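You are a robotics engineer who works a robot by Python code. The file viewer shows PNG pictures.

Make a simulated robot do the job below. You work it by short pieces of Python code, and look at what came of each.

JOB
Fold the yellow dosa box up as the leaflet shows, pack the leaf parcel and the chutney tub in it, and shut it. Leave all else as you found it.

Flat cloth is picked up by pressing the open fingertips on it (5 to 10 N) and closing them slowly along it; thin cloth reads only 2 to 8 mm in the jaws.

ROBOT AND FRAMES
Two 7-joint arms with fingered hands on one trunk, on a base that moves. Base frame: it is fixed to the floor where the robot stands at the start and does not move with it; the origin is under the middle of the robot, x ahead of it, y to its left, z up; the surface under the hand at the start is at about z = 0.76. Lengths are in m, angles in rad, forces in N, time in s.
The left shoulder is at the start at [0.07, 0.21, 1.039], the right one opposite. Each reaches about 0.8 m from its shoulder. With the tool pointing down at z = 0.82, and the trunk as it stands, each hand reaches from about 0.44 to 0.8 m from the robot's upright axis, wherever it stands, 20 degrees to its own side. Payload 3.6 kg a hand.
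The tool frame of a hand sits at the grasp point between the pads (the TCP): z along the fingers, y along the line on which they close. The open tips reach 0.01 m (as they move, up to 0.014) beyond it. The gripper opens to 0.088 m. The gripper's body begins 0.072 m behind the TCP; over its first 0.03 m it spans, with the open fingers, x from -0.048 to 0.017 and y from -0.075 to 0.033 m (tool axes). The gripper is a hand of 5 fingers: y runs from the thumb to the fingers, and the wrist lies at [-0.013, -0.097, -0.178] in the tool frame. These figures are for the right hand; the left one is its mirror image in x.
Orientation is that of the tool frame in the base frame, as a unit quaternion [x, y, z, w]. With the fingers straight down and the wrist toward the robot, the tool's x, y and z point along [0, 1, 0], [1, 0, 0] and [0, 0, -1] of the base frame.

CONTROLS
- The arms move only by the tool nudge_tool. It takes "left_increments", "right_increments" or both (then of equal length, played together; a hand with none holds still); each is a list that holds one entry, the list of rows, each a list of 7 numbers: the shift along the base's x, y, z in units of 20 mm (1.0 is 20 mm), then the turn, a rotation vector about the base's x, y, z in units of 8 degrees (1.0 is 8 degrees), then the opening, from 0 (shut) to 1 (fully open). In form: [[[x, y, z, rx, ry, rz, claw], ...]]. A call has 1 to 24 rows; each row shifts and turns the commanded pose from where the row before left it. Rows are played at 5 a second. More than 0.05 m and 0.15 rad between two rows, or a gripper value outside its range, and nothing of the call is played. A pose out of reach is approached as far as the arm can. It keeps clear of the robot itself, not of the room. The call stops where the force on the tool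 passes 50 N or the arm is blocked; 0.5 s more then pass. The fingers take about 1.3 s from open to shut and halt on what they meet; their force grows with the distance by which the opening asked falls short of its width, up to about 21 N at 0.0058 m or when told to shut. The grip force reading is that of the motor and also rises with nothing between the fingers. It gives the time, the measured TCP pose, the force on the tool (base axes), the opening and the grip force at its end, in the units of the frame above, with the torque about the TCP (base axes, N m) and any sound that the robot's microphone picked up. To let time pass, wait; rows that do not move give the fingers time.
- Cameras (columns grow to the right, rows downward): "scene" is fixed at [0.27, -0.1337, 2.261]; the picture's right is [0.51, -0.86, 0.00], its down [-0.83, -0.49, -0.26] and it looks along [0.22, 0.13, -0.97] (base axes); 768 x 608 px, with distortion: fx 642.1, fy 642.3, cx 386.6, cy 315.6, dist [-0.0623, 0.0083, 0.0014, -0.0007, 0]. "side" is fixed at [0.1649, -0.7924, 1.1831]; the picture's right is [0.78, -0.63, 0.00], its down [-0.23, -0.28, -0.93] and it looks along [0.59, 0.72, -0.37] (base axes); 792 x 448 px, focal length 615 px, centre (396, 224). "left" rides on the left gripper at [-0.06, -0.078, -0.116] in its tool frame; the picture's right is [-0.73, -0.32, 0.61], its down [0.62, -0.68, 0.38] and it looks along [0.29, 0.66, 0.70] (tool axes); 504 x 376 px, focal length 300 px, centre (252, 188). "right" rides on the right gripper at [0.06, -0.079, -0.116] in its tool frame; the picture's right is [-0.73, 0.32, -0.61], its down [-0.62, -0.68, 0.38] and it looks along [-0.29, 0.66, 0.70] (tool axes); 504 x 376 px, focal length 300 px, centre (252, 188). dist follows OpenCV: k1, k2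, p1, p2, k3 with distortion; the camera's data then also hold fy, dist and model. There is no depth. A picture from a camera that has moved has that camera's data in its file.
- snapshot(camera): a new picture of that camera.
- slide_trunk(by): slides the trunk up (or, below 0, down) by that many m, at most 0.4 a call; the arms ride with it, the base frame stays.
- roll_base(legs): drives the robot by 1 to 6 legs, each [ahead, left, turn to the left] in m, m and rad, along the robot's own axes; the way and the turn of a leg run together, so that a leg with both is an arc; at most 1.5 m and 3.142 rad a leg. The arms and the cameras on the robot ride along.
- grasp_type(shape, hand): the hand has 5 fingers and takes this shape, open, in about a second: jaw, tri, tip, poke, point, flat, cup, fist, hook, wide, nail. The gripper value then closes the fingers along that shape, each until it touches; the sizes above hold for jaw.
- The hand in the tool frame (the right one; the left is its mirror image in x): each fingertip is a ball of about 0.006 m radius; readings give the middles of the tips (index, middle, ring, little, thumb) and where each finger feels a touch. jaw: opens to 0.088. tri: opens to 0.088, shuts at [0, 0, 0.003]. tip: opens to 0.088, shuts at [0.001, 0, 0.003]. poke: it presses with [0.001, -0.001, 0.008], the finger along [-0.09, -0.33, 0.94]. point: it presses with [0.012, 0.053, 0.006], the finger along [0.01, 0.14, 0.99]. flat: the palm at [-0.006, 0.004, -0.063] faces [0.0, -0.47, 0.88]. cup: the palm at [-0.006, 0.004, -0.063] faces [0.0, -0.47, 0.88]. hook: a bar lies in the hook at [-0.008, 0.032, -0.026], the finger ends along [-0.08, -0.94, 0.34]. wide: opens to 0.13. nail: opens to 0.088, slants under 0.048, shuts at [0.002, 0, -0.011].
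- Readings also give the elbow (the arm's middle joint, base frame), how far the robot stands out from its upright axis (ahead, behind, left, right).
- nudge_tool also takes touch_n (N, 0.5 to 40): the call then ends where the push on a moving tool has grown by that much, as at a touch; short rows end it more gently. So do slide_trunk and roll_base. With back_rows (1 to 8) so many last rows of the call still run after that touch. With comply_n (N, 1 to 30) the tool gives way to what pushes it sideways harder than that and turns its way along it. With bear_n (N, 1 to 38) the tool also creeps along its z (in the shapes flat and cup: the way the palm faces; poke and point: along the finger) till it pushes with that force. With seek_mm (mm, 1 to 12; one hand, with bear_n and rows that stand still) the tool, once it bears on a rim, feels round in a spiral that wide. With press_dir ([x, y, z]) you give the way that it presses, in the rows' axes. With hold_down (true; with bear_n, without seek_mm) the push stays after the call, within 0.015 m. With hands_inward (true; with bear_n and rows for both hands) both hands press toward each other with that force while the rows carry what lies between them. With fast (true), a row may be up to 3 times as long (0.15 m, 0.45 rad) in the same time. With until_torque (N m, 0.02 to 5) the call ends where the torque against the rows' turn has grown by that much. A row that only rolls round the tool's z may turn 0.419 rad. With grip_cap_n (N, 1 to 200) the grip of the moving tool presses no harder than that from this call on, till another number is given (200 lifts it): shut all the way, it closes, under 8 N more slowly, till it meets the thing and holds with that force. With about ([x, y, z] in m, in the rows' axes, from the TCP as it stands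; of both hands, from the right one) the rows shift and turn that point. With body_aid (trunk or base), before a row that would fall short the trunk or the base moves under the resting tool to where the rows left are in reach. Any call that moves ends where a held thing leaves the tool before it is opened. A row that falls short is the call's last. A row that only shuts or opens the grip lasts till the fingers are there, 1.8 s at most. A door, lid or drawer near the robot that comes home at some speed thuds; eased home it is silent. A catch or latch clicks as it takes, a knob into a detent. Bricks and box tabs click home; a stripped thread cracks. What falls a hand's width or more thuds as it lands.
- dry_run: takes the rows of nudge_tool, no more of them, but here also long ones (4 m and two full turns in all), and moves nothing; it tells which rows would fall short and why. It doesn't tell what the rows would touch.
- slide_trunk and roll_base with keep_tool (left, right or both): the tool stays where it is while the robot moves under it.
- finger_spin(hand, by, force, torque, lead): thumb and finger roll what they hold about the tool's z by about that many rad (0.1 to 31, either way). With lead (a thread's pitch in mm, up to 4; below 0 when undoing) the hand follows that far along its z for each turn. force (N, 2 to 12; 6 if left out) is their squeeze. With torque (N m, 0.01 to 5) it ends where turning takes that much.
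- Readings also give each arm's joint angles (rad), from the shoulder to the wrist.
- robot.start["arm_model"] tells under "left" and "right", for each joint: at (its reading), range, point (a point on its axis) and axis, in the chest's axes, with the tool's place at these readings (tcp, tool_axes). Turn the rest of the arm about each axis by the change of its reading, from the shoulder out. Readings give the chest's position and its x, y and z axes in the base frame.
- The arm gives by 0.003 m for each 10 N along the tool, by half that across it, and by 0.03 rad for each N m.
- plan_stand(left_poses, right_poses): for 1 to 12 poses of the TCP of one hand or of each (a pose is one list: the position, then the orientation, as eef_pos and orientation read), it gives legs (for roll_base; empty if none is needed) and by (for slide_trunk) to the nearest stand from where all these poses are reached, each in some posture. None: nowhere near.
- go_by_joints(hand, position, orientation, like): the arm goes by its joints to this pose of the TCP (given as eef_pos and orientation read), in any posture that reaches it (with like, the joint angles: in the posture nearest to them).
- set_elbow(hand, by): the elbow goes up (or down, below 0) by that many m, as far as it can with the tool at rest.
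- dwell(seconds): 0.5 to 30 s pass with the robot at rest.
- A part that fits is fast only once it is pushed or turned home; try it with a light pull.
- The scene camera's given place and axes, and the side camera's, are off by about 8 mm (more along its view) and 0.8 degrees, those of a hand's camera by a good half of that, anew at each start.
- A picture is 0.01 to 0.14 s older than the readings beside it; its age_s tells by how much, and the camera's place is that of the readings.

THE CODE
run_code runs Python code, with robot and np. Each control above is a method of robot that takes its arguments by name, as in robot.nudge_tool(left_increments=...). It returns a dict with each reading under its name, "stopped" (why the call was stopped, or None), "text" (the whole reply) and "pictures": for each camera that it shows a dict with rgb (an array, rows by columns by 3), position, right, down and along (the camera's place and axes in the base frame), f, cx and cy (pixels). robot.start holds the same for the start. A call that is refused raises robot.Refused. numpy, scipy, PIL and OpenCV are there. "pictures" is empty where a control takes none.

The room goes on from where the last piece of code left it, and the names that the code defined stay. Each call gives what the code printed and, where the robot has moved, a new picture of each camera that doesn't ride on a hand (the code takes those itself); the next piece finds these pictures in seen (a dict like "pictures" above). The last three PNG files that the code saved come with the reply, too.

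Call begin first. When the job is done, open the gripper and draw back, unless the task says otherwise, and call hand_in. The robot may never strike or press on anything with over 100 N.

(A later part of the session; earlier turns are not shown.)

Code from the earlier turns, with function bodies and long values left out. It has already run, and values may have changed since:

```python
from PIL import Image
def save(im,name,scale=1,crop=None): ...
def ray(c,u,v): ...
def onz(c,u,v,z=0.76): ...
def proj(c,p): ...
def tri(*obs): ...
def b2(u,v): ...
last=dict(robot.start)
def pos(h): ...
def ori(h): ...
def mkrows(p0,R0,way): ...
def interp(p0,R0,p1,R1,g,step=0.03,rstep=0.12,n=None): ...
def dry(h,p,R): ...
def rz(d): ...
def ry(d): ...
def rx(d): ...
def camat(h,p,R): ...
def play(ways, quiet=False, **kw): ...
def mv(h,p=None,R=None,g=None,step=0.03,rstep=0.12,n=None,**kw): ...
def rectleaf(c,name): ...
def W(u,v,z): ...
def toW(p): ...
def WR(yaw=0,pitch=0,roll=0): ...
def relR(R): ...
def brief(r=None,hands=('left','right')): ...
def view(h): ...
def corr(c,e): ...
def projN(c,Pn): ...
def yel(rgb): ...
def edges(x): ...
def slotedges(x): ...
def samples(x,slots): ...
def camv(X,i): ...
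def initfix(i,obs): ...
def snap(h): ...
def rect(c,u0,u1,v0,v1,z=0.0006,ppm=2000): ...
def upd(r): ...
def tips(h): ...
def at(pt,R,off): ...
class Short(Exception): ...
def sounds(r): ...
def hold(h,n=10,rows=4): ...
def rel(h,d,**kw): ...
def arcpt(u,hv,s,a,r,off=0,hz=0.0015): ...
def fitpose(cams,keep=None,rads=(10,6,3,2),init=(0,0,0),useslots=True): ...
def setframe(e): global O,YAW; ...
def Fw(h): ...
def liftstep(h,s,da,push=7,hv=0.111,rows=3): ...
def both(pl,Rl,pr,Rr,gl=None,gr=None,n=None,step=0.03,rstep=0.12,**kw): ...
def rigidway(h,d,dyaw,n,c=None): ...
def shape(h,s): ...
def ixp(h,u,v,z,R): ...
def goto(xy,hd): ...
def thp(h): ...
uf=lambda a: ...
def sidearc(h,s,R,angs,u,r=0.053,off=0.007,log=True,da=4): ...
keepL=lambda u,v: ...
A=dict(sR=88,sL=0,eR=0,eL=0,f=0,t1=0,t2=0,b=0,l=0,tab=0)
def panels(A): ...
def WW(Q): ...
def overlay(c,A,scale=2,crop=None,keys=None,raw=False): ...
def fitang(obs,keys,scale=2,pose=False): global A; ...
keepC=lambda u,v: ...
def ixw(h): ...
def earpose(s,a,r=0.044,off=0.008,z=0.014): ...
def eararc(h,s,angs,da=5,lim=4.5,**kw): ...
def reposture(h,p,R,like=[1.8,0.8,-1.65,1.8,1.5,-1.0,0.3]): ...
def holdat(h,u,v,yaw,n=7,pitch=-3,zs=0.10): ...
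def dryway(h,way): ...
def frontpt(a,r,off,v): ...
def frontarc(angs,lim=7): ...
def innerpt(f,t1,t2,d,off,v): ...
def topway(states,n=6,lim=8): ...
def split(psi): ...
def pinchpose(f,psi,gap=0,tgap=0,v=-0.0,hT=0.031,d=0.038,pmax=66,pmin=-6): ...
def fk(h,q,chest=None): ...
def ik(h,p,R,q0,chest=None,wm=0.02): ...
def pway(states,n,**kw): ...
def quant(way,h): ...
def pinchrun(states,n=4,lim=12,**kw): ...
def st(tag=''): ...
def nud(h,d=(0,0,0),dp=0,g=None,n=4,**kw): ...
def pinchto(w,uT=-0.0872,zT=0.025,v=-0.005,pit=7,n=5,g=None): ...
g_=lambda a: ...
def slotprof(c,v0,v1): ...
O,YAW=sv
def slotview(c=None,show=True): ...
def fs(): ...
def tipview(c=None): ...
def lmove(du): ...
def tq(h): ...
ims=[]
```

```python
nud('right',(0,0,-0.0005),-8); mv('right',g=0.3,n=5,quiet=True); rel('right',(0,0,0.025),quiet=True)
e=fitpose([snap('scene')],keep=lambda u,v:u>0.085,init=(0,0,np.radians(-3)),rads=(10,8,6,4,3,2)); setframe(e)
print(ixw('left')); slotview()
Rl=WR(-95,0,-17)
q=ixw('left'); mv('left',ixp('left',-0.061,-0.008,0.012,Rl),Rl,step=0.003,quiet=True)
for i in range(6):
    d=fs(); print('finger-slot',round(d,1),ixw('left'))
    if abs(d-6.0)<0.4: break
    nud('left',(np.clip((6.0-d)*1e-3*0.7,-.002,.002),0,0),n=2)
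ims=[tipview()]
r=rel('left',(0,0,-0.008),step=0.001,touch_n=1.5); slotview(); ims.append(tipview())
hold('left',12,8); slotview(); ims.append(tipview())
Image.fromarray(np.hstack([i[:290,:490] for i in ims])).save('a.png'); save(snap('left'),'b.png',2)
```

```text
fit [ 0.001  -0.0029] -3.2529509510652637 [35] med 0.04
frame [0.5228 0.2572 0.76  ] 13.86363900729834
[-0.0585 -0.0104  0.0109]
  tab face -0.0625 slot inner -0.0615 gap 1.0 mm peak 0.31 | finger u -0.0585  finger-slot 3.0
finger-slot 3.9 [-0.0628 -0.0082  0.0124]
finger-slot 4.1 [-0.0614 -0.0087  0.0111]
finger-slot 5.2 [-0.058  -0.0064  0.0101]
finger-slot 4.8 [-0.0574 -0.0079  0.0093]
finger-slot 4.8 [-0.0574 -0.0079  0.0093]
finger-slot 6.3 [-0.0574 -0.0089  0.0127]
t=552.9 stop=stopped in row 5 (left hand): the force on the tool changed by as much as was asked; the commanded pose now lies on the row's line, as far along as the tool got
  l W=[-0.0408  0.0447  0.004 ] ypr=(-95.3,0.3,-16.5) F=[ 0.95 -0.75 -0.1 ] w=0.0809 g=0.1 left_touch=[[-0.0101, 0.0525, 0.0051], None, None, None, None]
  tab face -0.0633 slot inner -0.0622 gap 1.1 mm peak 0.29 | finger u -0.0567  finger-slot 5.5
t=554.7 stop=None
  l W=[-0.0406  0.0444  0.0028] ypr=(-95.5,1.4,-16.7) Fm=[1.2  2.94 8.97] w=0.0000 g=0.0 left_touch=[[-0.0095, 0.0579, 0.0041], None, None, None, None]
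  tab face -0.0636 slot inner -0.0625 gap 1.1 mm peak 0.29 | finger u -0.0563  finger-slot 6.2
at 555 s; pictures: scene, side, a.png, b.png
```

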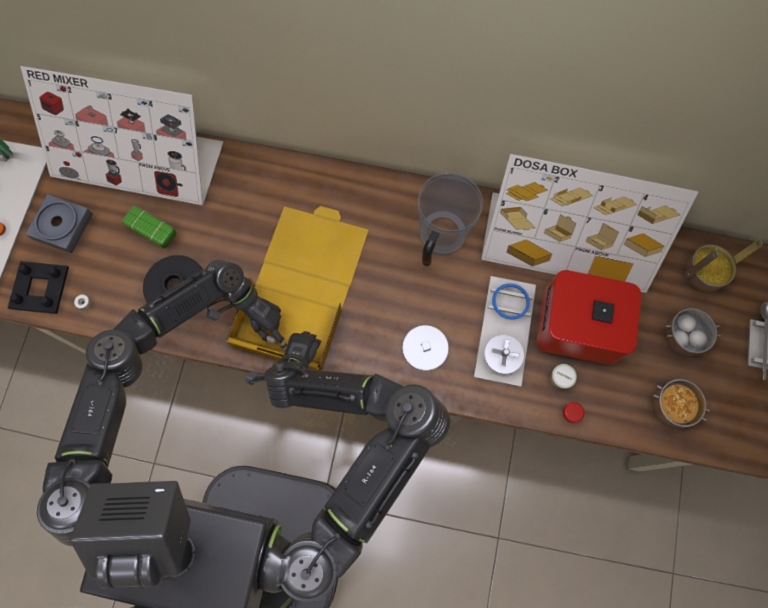

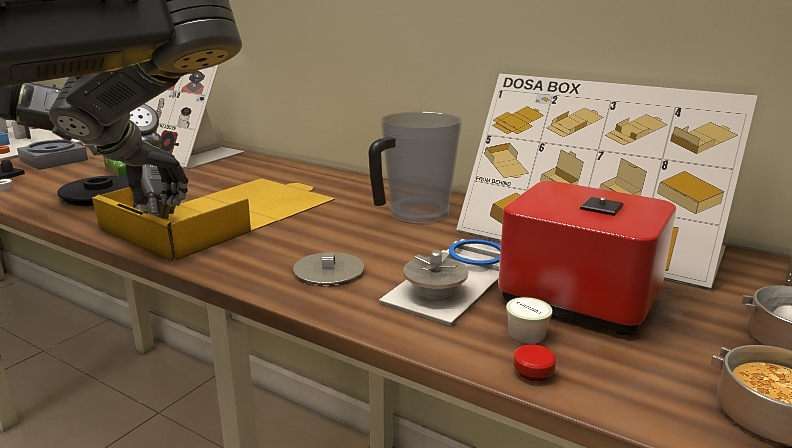

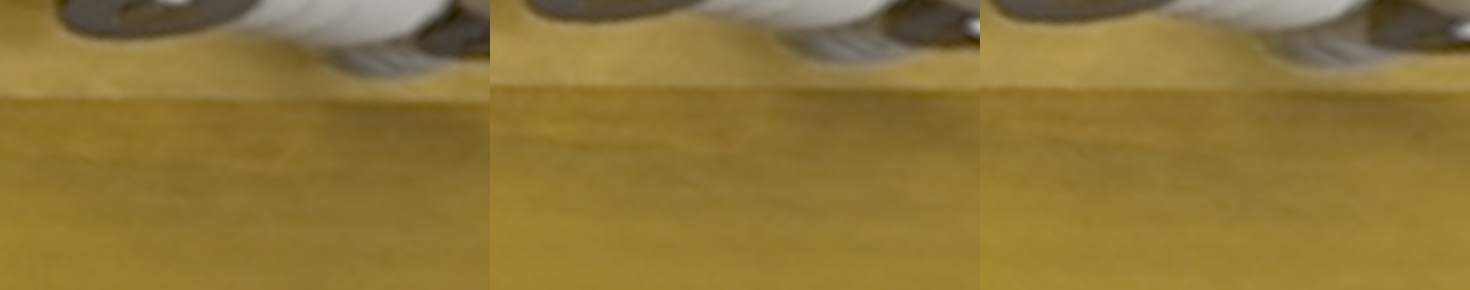

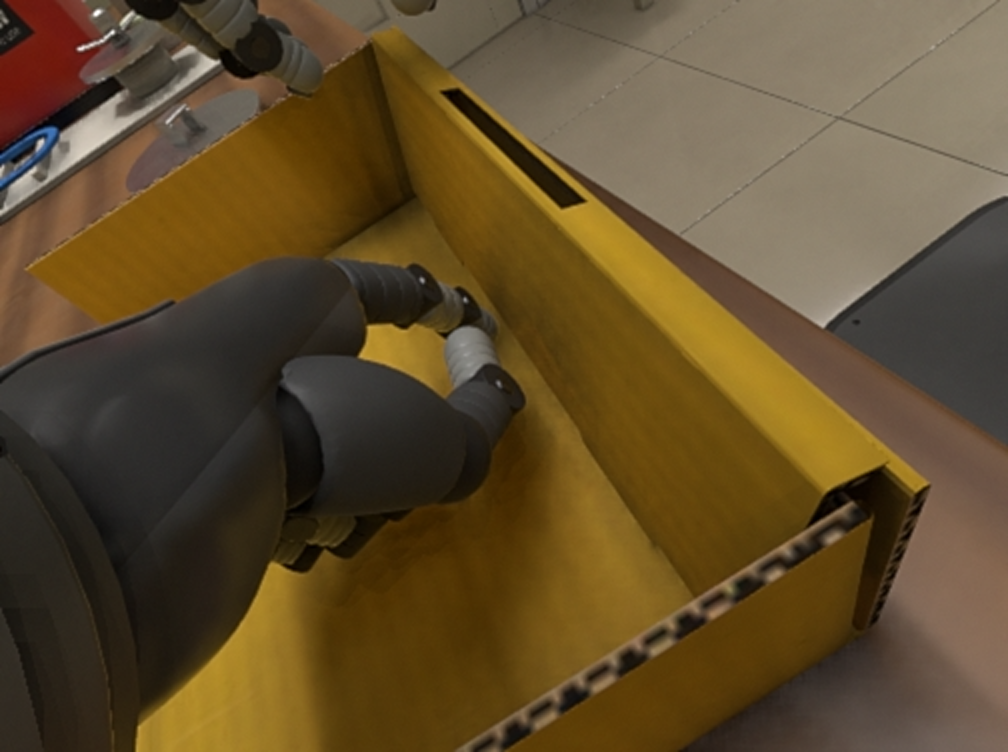

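```python
e=fitpose([snap('scene')],keep=lambda u,v:u>0.085,rads=(5,4,3,2)); setframe(e)
R=WR(0,0)
mv('right',W(-0.0725,-0.056,0.085),R,g=0.42,n=5,quiet=True)
mv('right',W(-0.0725,-0.056,0.03),R,step=0.01,touch_n=2,quiet=True); assert not last['stopped']
mv('right',W(-0.0725,-0.056,0.016),R,step=0.004,touch_n=2); st()
def slotimg(): return g_(rect(snap('left'),-0.085,-0.055,0.03,0.09,ppm=8000))[:240,:480]
ims=[slotimg()]
for w in (0.021,0.0165,0.013,0.0095,0.006):
    r=mv('right',g=w/0.088,n=4,quiet=True,grip_cap_n=200); st(w); ims.append(slotimg())
    if 'click' in r['text'].lower() or last['right_grip_width']<0.0065: break
while len(ims)<6: ims.append(ims[-1]*0)
Image.fromarray(np.vstack([np.hstack(ims[:3]),np.hstack(ims[3:])])).save('a.png'); save(snap('left'),'b.png',2)
```

```text
fit [-0.005   0.0009] -0.43032570405458137 [35] med 0.06
frame [0.5178 0.2569 0.76  ] 13.433313303243759
t=560.1 stop=None
  r W=[-0.0721 -0.0563  0.0149] ypr=(-0.2,0.1,0.1) F=[-0.44 -0.1  -0.1 ] w=0.0343 g=0.0
 T [-0.0974 -0.0565  0.0123] M [-0.0487 -0.0646  0.0107] [-0.4 -0.1 -0.1] w 0.0343 g 0.0 L [-1.7  0.8 12.5] None
0.021 T [-0.0841 -0.056   0.0133] M [-0.0571 -0.0654  0.0128] [-1.4 -0.8  0. ] w 0.0151 g 1.4 L [ 0.6  1.2 12.6] None
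0.0165 T [-0.0864 -0.0563  0.0119] M [-0.0575 -0.0652  0.0113] [ 0.4 -0.4 -0.2] w 0.0149 g 0.1 L [ 4.4  0.3 11.4] None
0.013 T [-0.0844 -0.0555  0.0128] M [-0.06   -0.0648  0.011 ] [-0.   0.1 -0.1] w 0.0118 g 0.2 L [ 5.   0.5 11.3] None
0.0095 T [-0.083  -0.056   0.0137] M [-0.0615 -0.0652  0.0119] [-0.7  0.1 -0.1] w 0.0110 g 6.7 L [ 4.3  0.1 10.7] None
0.006 T [-0.0829 -0.0559  0.0136] M [-0.0619 -0.0647  0.0116] [-1.3  0.4 -0.1] w 0.0105 g 12.6 L [ 4.5  0.2 11.6] None
at 567 s; pictures: scene, side, a.png, b.png
```

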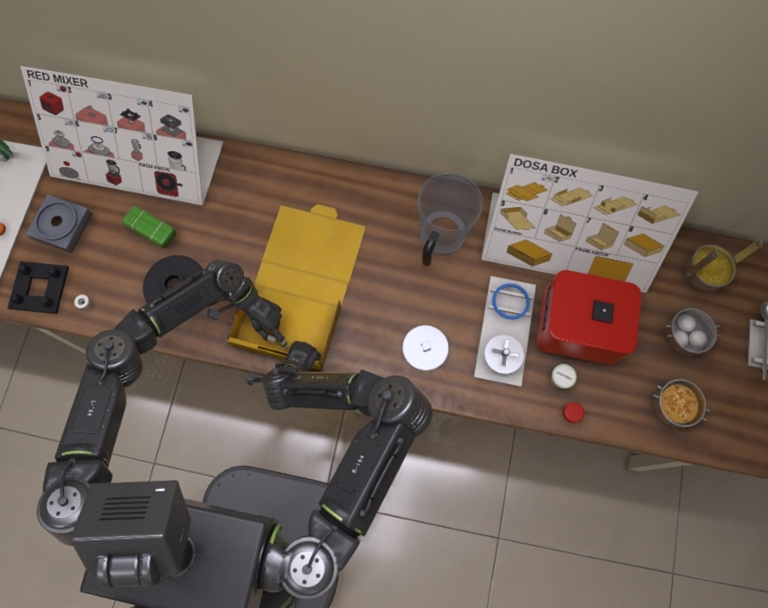

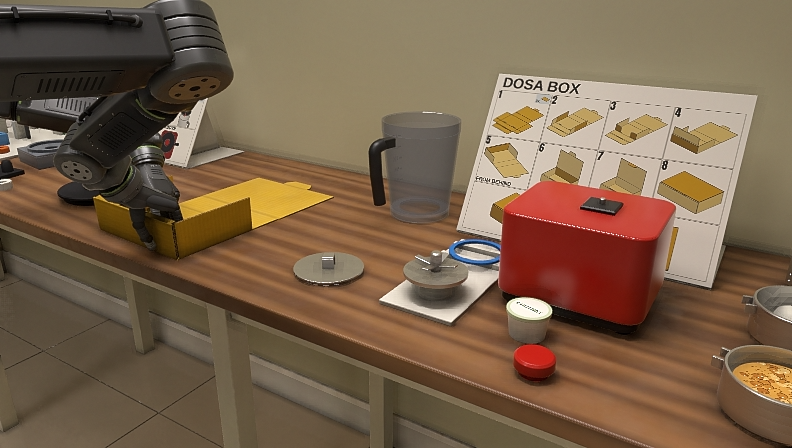

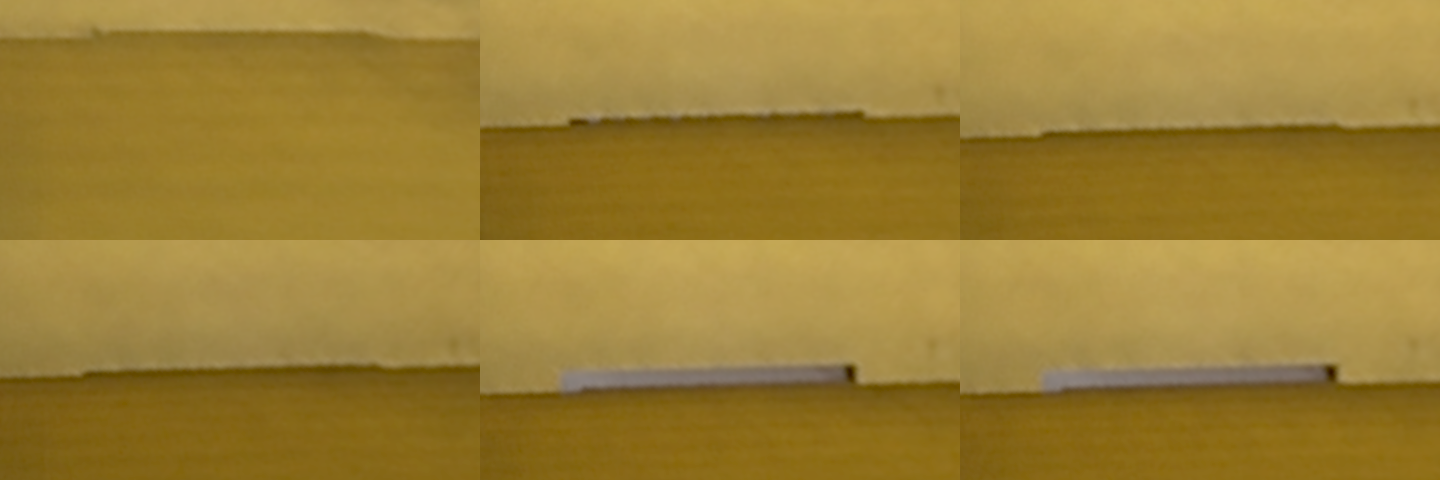

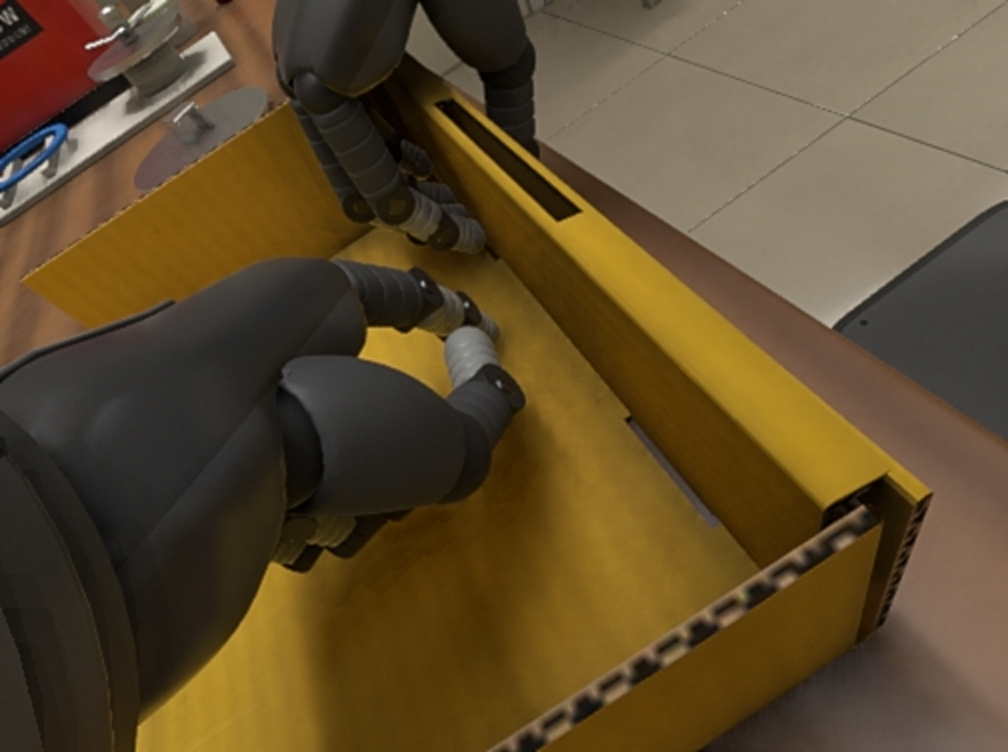

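```python
import inspect
print(A)
st()
```

```text
{'sR': 90, 'sL': 90, 'eR': 88, 'eL': 88, 'f': 89, 't1': 90, 't2': 91, 'b': 0, 'l': 0, 'tab': 0}
 T [-0.0829 -0.0559  0.0136] M [-0.0619 -0.0647  0.0116] [-1.3  0.4 -0.1] w 0.0105 g 12.6 L [ 4.5  0.2 11.6] None
at 567 s; pictures: none, as the robot has not moved
```

```python
ims=[slotimg()]
for g in (0.14,0.2,0.3,0.45):
    nud('right',g=g,n=2); st()
    if g in (0.2,0.45): ims.append(slotimg())
save(np.vstack(ims),'a.png')
save(snap('left'),'b.png',2)
save(snap('right'),'c.png',2)
```

```text
T [-0.0837 -0.0556  0.0135] M [-0.0613 -0.0653  0.0116] [-0.6 -0.1 -0.1] w 0.0136 g 0.1 L [ 4.6  0.7 11.9] None
 T [-0.0869 -0.0563  0.0127] M [-0.0572 -0.0653  0.0118] [ 0.   0.1 -0.3] w 0.0188 g 0.0 L [ 4.4  0.7 11.8] None
 T [-0.0913 -0.0554  0.0131] M [-0.0528 -0.065   0.0125] [ 0.3 -0.   0.2] w 0.0278 g 0.0 L [ 4.1 -0.2 12. ] None
 T [-0.0983 -0.0569  0.014 ] M [-0.0457 -0.0669  0.0128] [-0.3 -0.  -0. ] w 0.0405 g 0.0 L [ 3.8 -0.  12.2] None
at 572 s; pictures: scene, side, a.png, b.png, c.png
```

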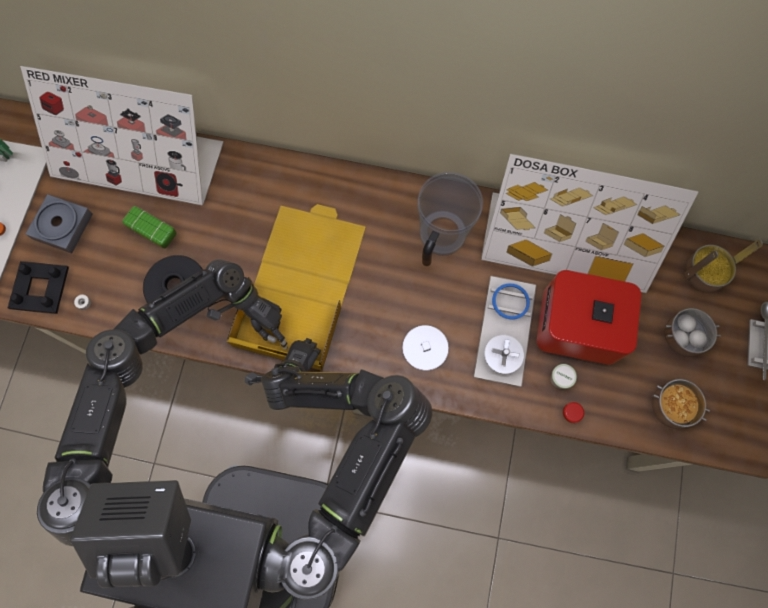

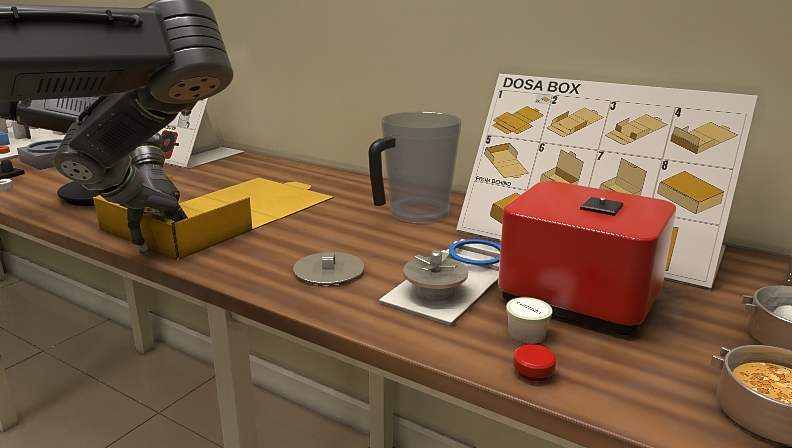

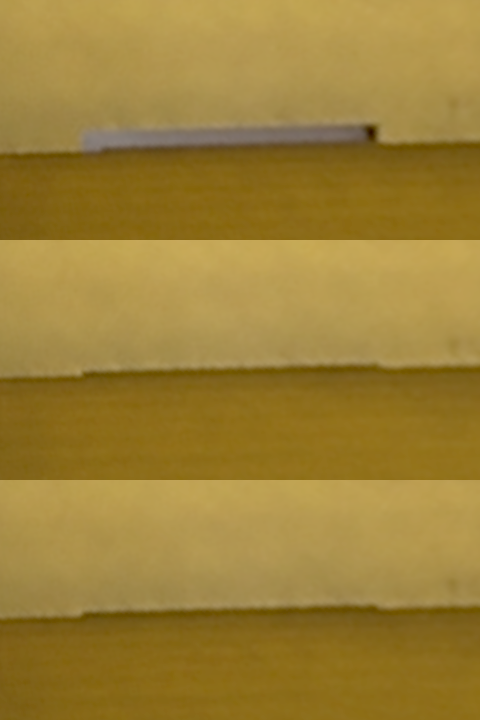

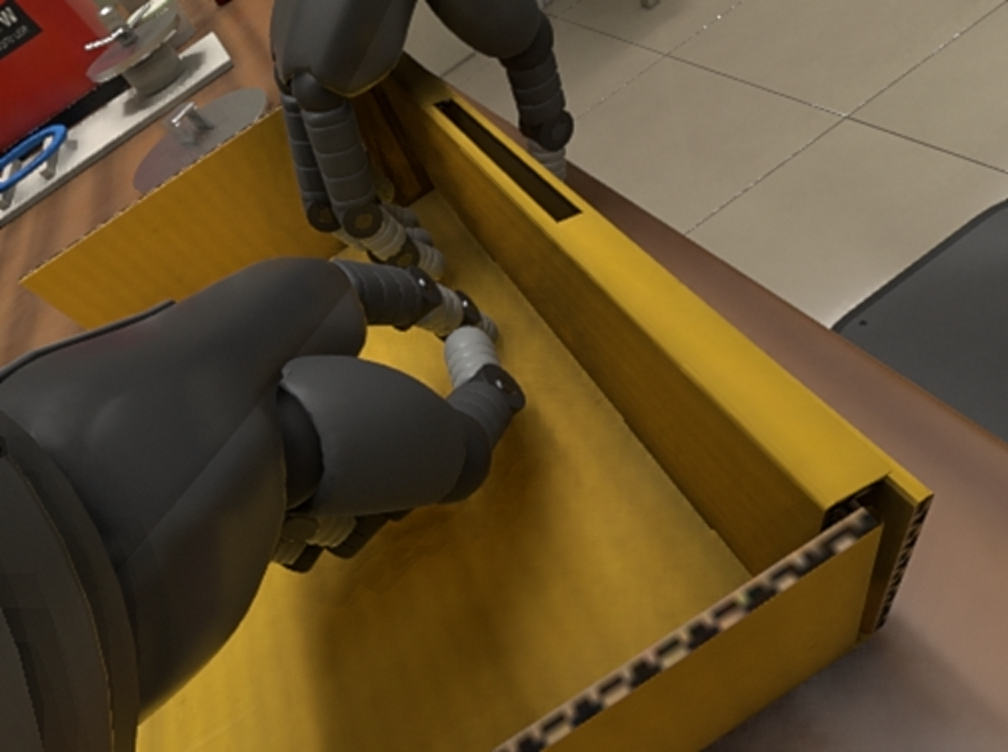

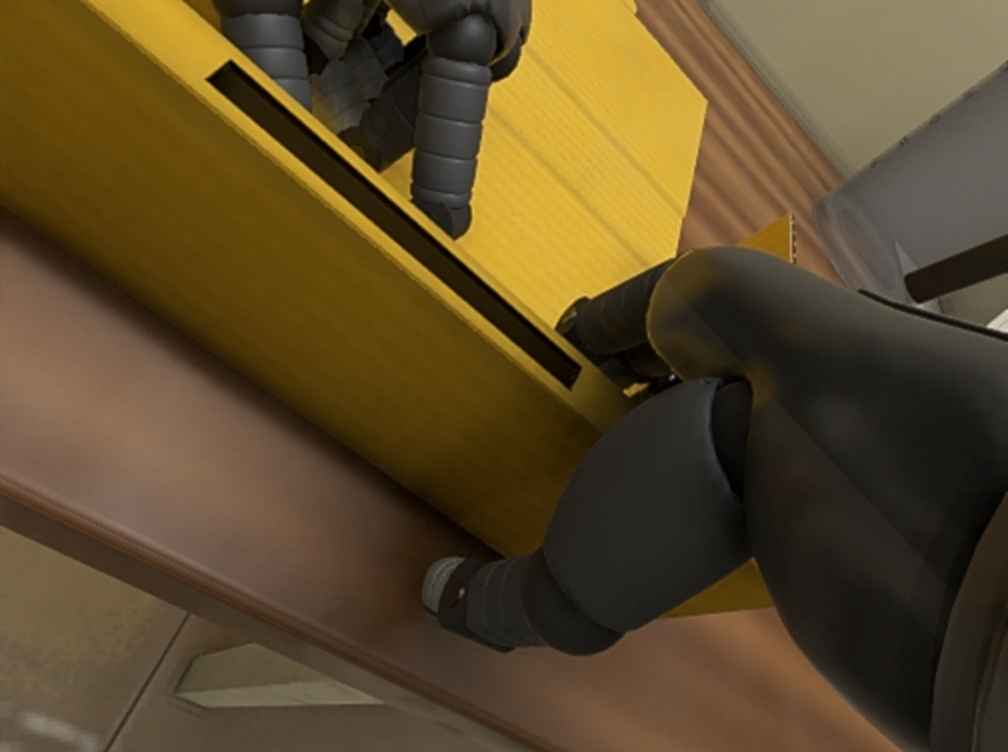

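```python
rel('right',(0,0,0.09),step=0.02)
c=snap('left'); save(c,'a.png',4,crop=(370,190,504,340))
save(snap('right'),'b.png',2)
save(snap('left'),'c.png',2)
print(tips('right'))
```

```text
t=573.9 stop=None
  r W=[-0.073  -0.0575  0.1048] ypr=(-0.1,0.0,0.2) F=[-0.95  0.33  0.8 ] w=0.0405 g=0.0
[[-0.0467 -0.0523  0.1015]
 [-0.0473 -0.0683  0.1023]
 [-0.0466 -0.081   0.1048]
 [-0.0459 -0.0927  0.1145]
 [-0.0998 -0.0572  0.1028]]
at 574 s; pictures: scene, side, a.png, b.png, c.png
```

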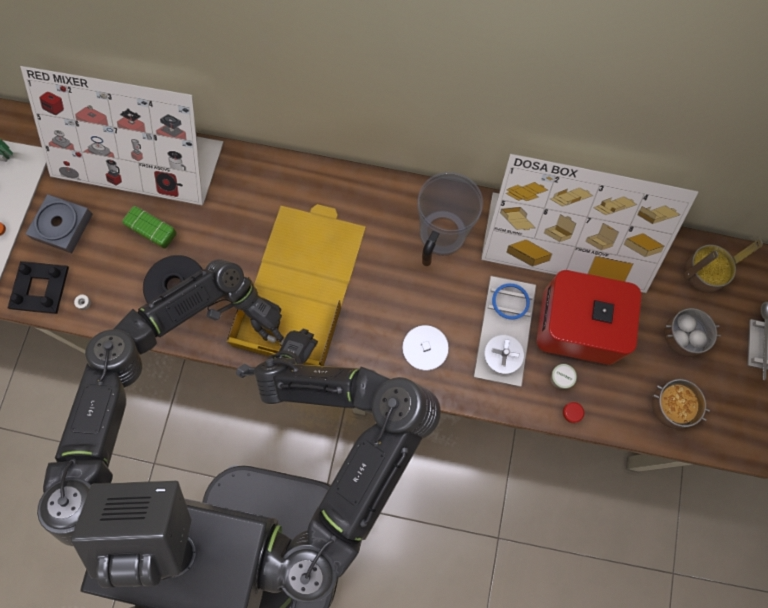

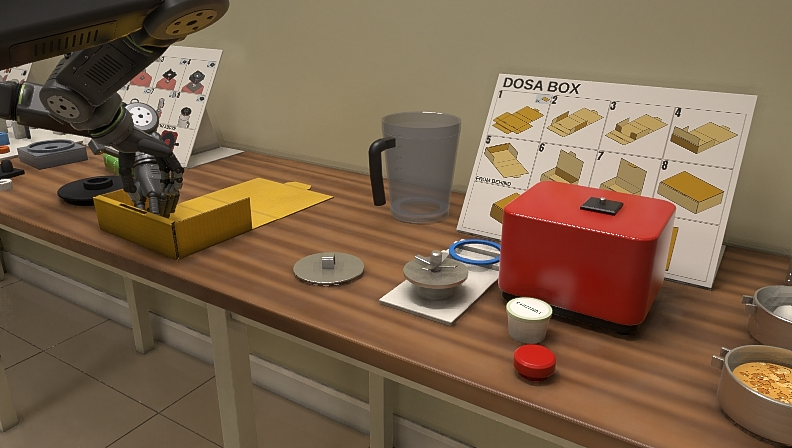

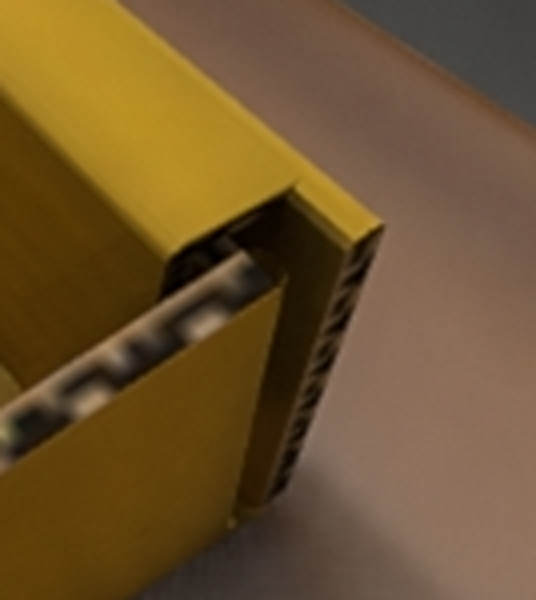

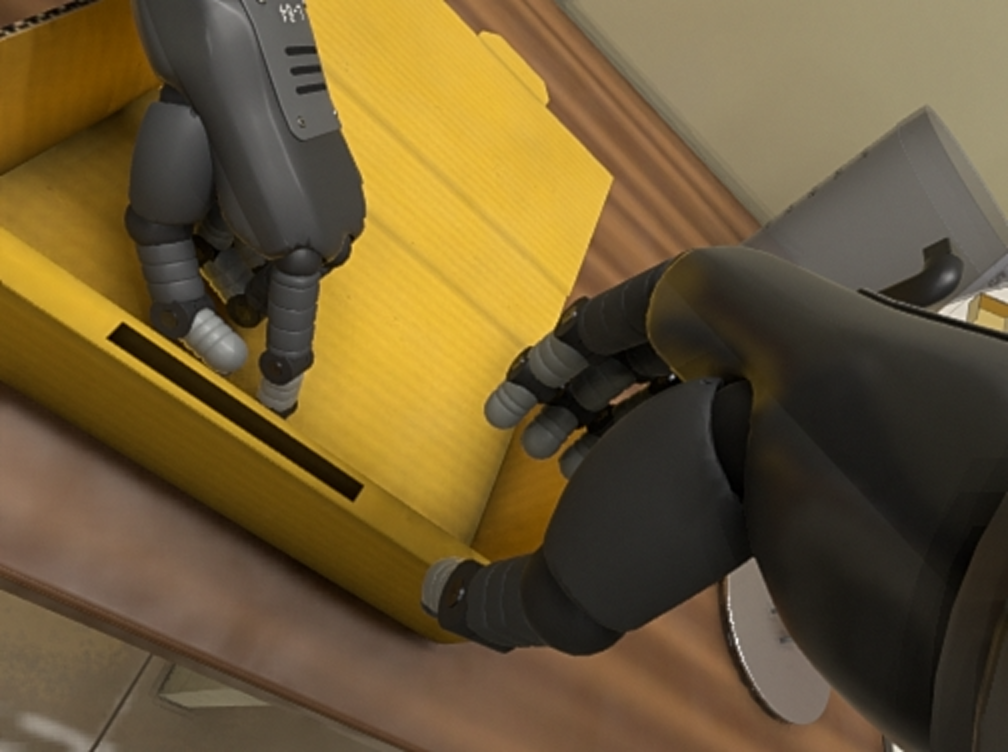

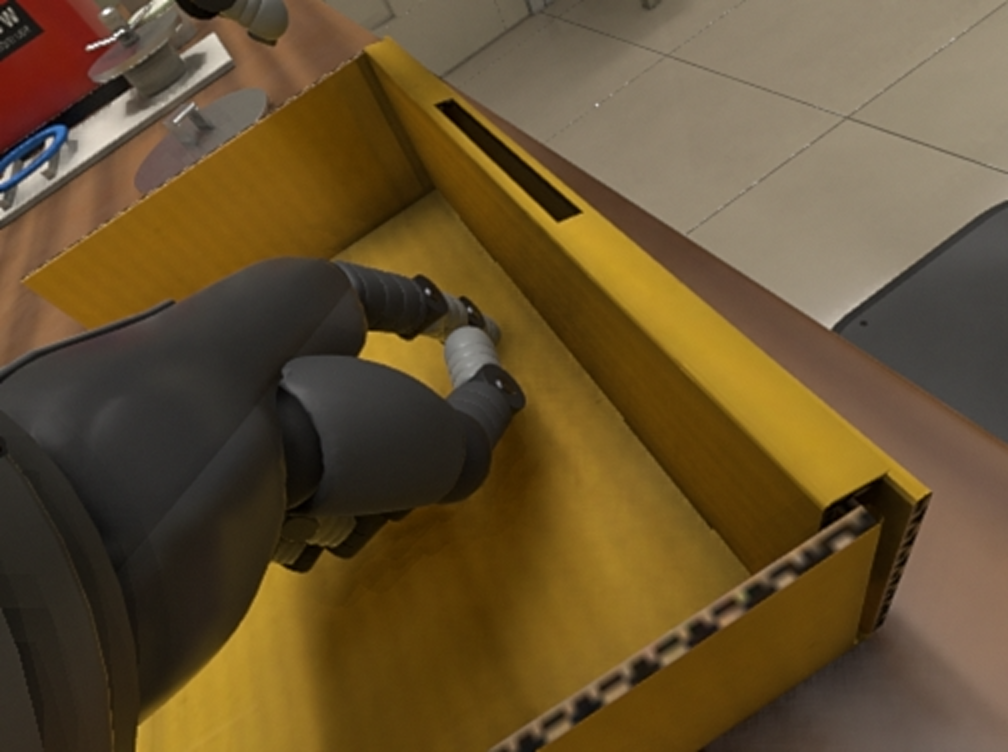

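```python
cs=[snap('left'),snap('right'),snap('side'),snap('scene')]
save(overlay(cs[0],A),'a.png'); save(overlay(cs[1],A),'b.png'); save(overlay(cs[2],A,3,(60,130,360,280)),'c.png')
```

```text
at 574 s; pictures: a.png, b.png, c.png
```

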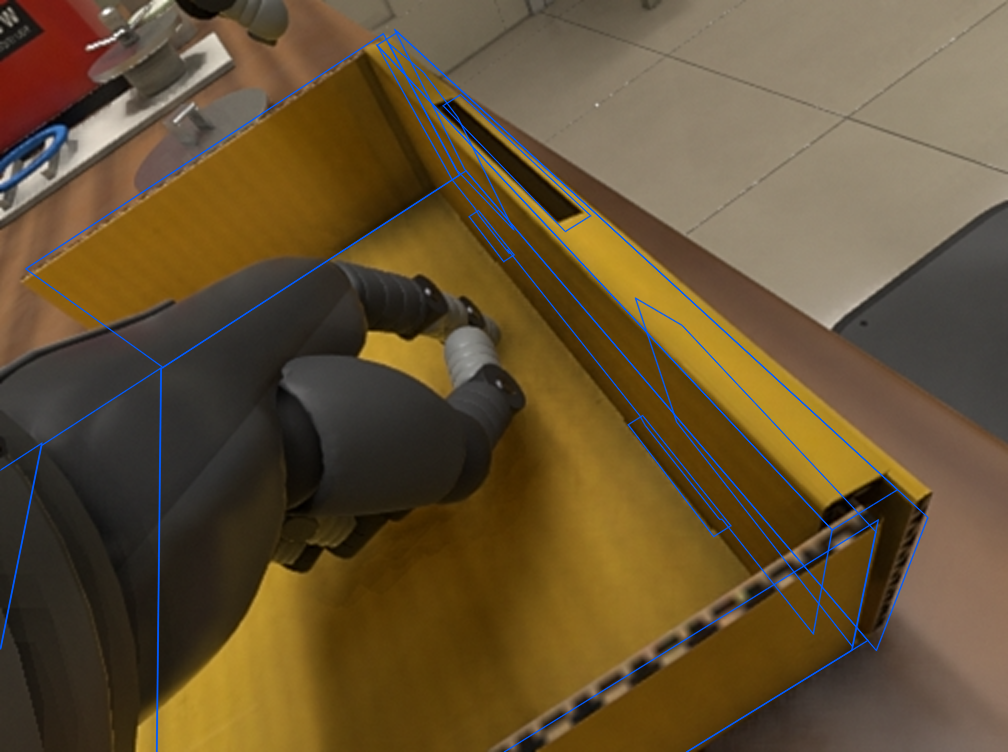

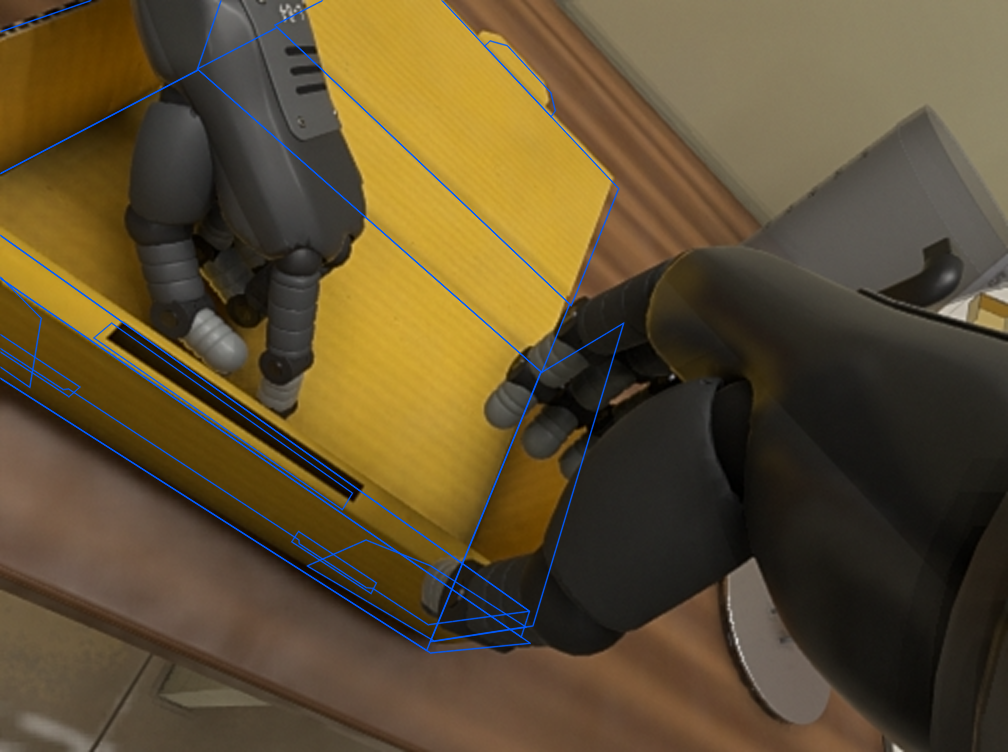

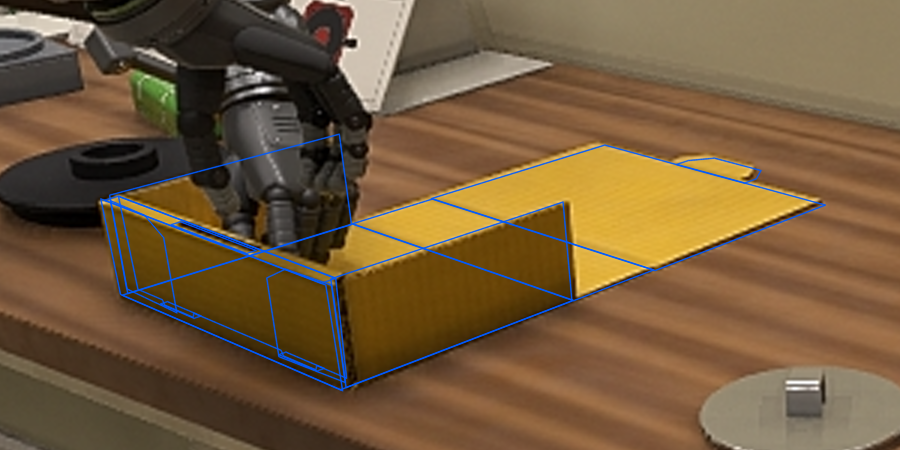

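```python
e=fitpose(cs[1:],keep=lambda u,v:u>0.085,useslots=False); setframe(e)
T=tips('right'); 
rel('right',(-0.0745-T[:2,0].mean(),-0.002,-0.022),quiet=True)
i0=slotimg()
rel('right',(0,0,-0.016),step=0.002,touch_n=7)
print(tips('right'))
i1=slotimg()
c=snap('left'); save(c,'b.png',2)
rel('right',(0,0,0.03))
save(np.vstack([i0,i1,slotimg()]),'a.png')
```

```text
fit [0.0033 0.001 ] 1.4848417696673681 [16, 34, 35] med 0.11
frame [0.5208 0.2587 0.76  ] 14.918155072911127
   >> heard: click, click
t=577.1 stop=stopped in row 9 (right hand): the force on the tool changed by as much as was asked; the commanded pose now lies on the row's line, as far along as the tool got
  r W=[-0.0995 -0.0582  0.0755] ypr=(-1.5,0.1,-0.1) F=[-1.29  1.38  3.2 ] w=0.0392 g=0.1 right_touch=[None, [-0.0068, 0.0246, 0.0101], None, None, None]
[[-0.0731 -0.0537  0.0722]
 [-0.0752 -0.0683  0.071 ]
 [-0.0736 -0.0823  0.0757]
 [-0.0733 -0.094   0.0854]
 [-0.1263 -0.0572  0.0735]]
t=578.0 stop=None
  r W=[-0.1014 -0.0581  0.1029] ypr=(-1.5,-0.1,-0.1) F=[-0.8   0.11  0.1 ] w=0.0402 g=0.0
at 578 s; pictures: scene, side, b.png, a.png
```

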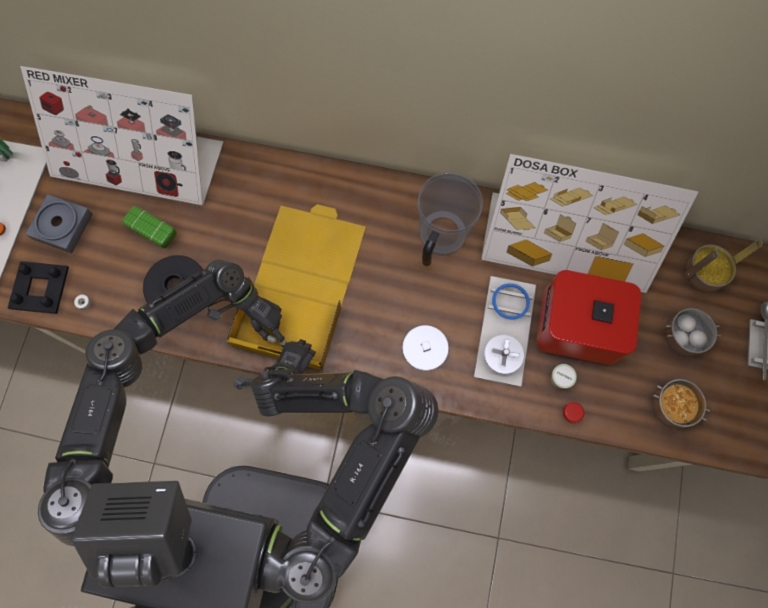

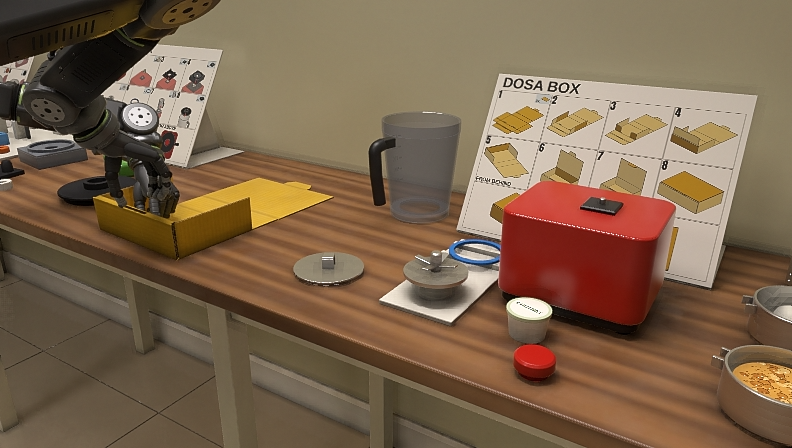

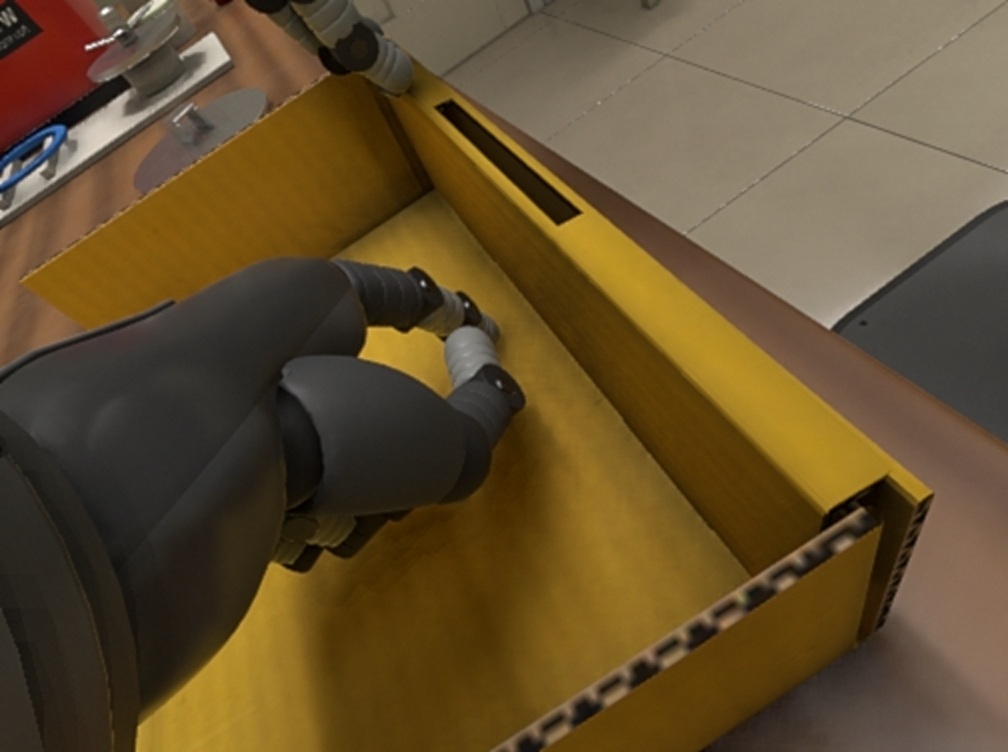

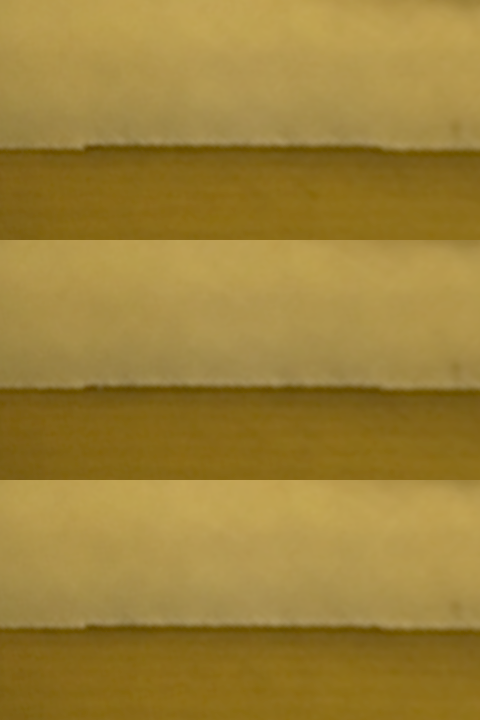

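```python
rel('left',(0,0,0.012),n=3); rel('left',(0,0.0,0.10),quiet=True)
mv('left',W(-0.02,0.17,0.17),WR(-70,0,0))
shape('left','flat')
T=np.array(tips('left')); print(T)
print(ori('left').inv().apply(WW(T)-pos('left')).round(4))
print(last['left_joint angles'],last['right_joint angles'])
c=snap('side'); save(c,'a.png',4,crop=(455,70,760,260))
save(snap('left'),'b.png',2)
```

```text
t=579.2 stop=None
  l W=[-0.0379  0.0421  0.01  ] ypr=(-96.4,0.1,-16.9) F=[ 0.53 -0.35  0.4 ] w=0.0807 g=0.1
t=582.2 stop=None
  l W=[-0.0224  0.1702  0.1711] ypr=(-69.6,-0.1,-0.1) F=[0.39 0.31 0.5 ] w=0.0001 g=0.1
left flat [[-0.0093, 0.0779, -0.0168], [0.0091, 0.0866, -0.0129], [0.0269, 0.0746, -0.0118], [0.0483, 0.0557, -0.0225], [-0.0359, 0.0473, -0.0396]]
[[-0.0027  0.094   0.1861]
 [ 0.0175  0.0923  0.1822]
 [ 0.0301  0.1097  0.1811]
 [ 0.0436  0.1349  0.1918]
 [-0.0383  0.1134  0.209 ]]
[[-0.0093  0.0779 -0.0168]
 [ 0.0091  0.0866 -0.0129]
 [ 0.0269  0.0746 -0.0118]
 [ 0.0483  0.0557 -0.0225]
 [-0.0359  0.0473 -0.0396]]
[1.607, 0.887, -1.642, 1.599, 1.988, -1.0, -0.696] [1.897, 0.414, -2.168, 2.189, 0.894, -1.258, 2.066]
at 583 s; pictures: scene, side, a.png, b.png
```

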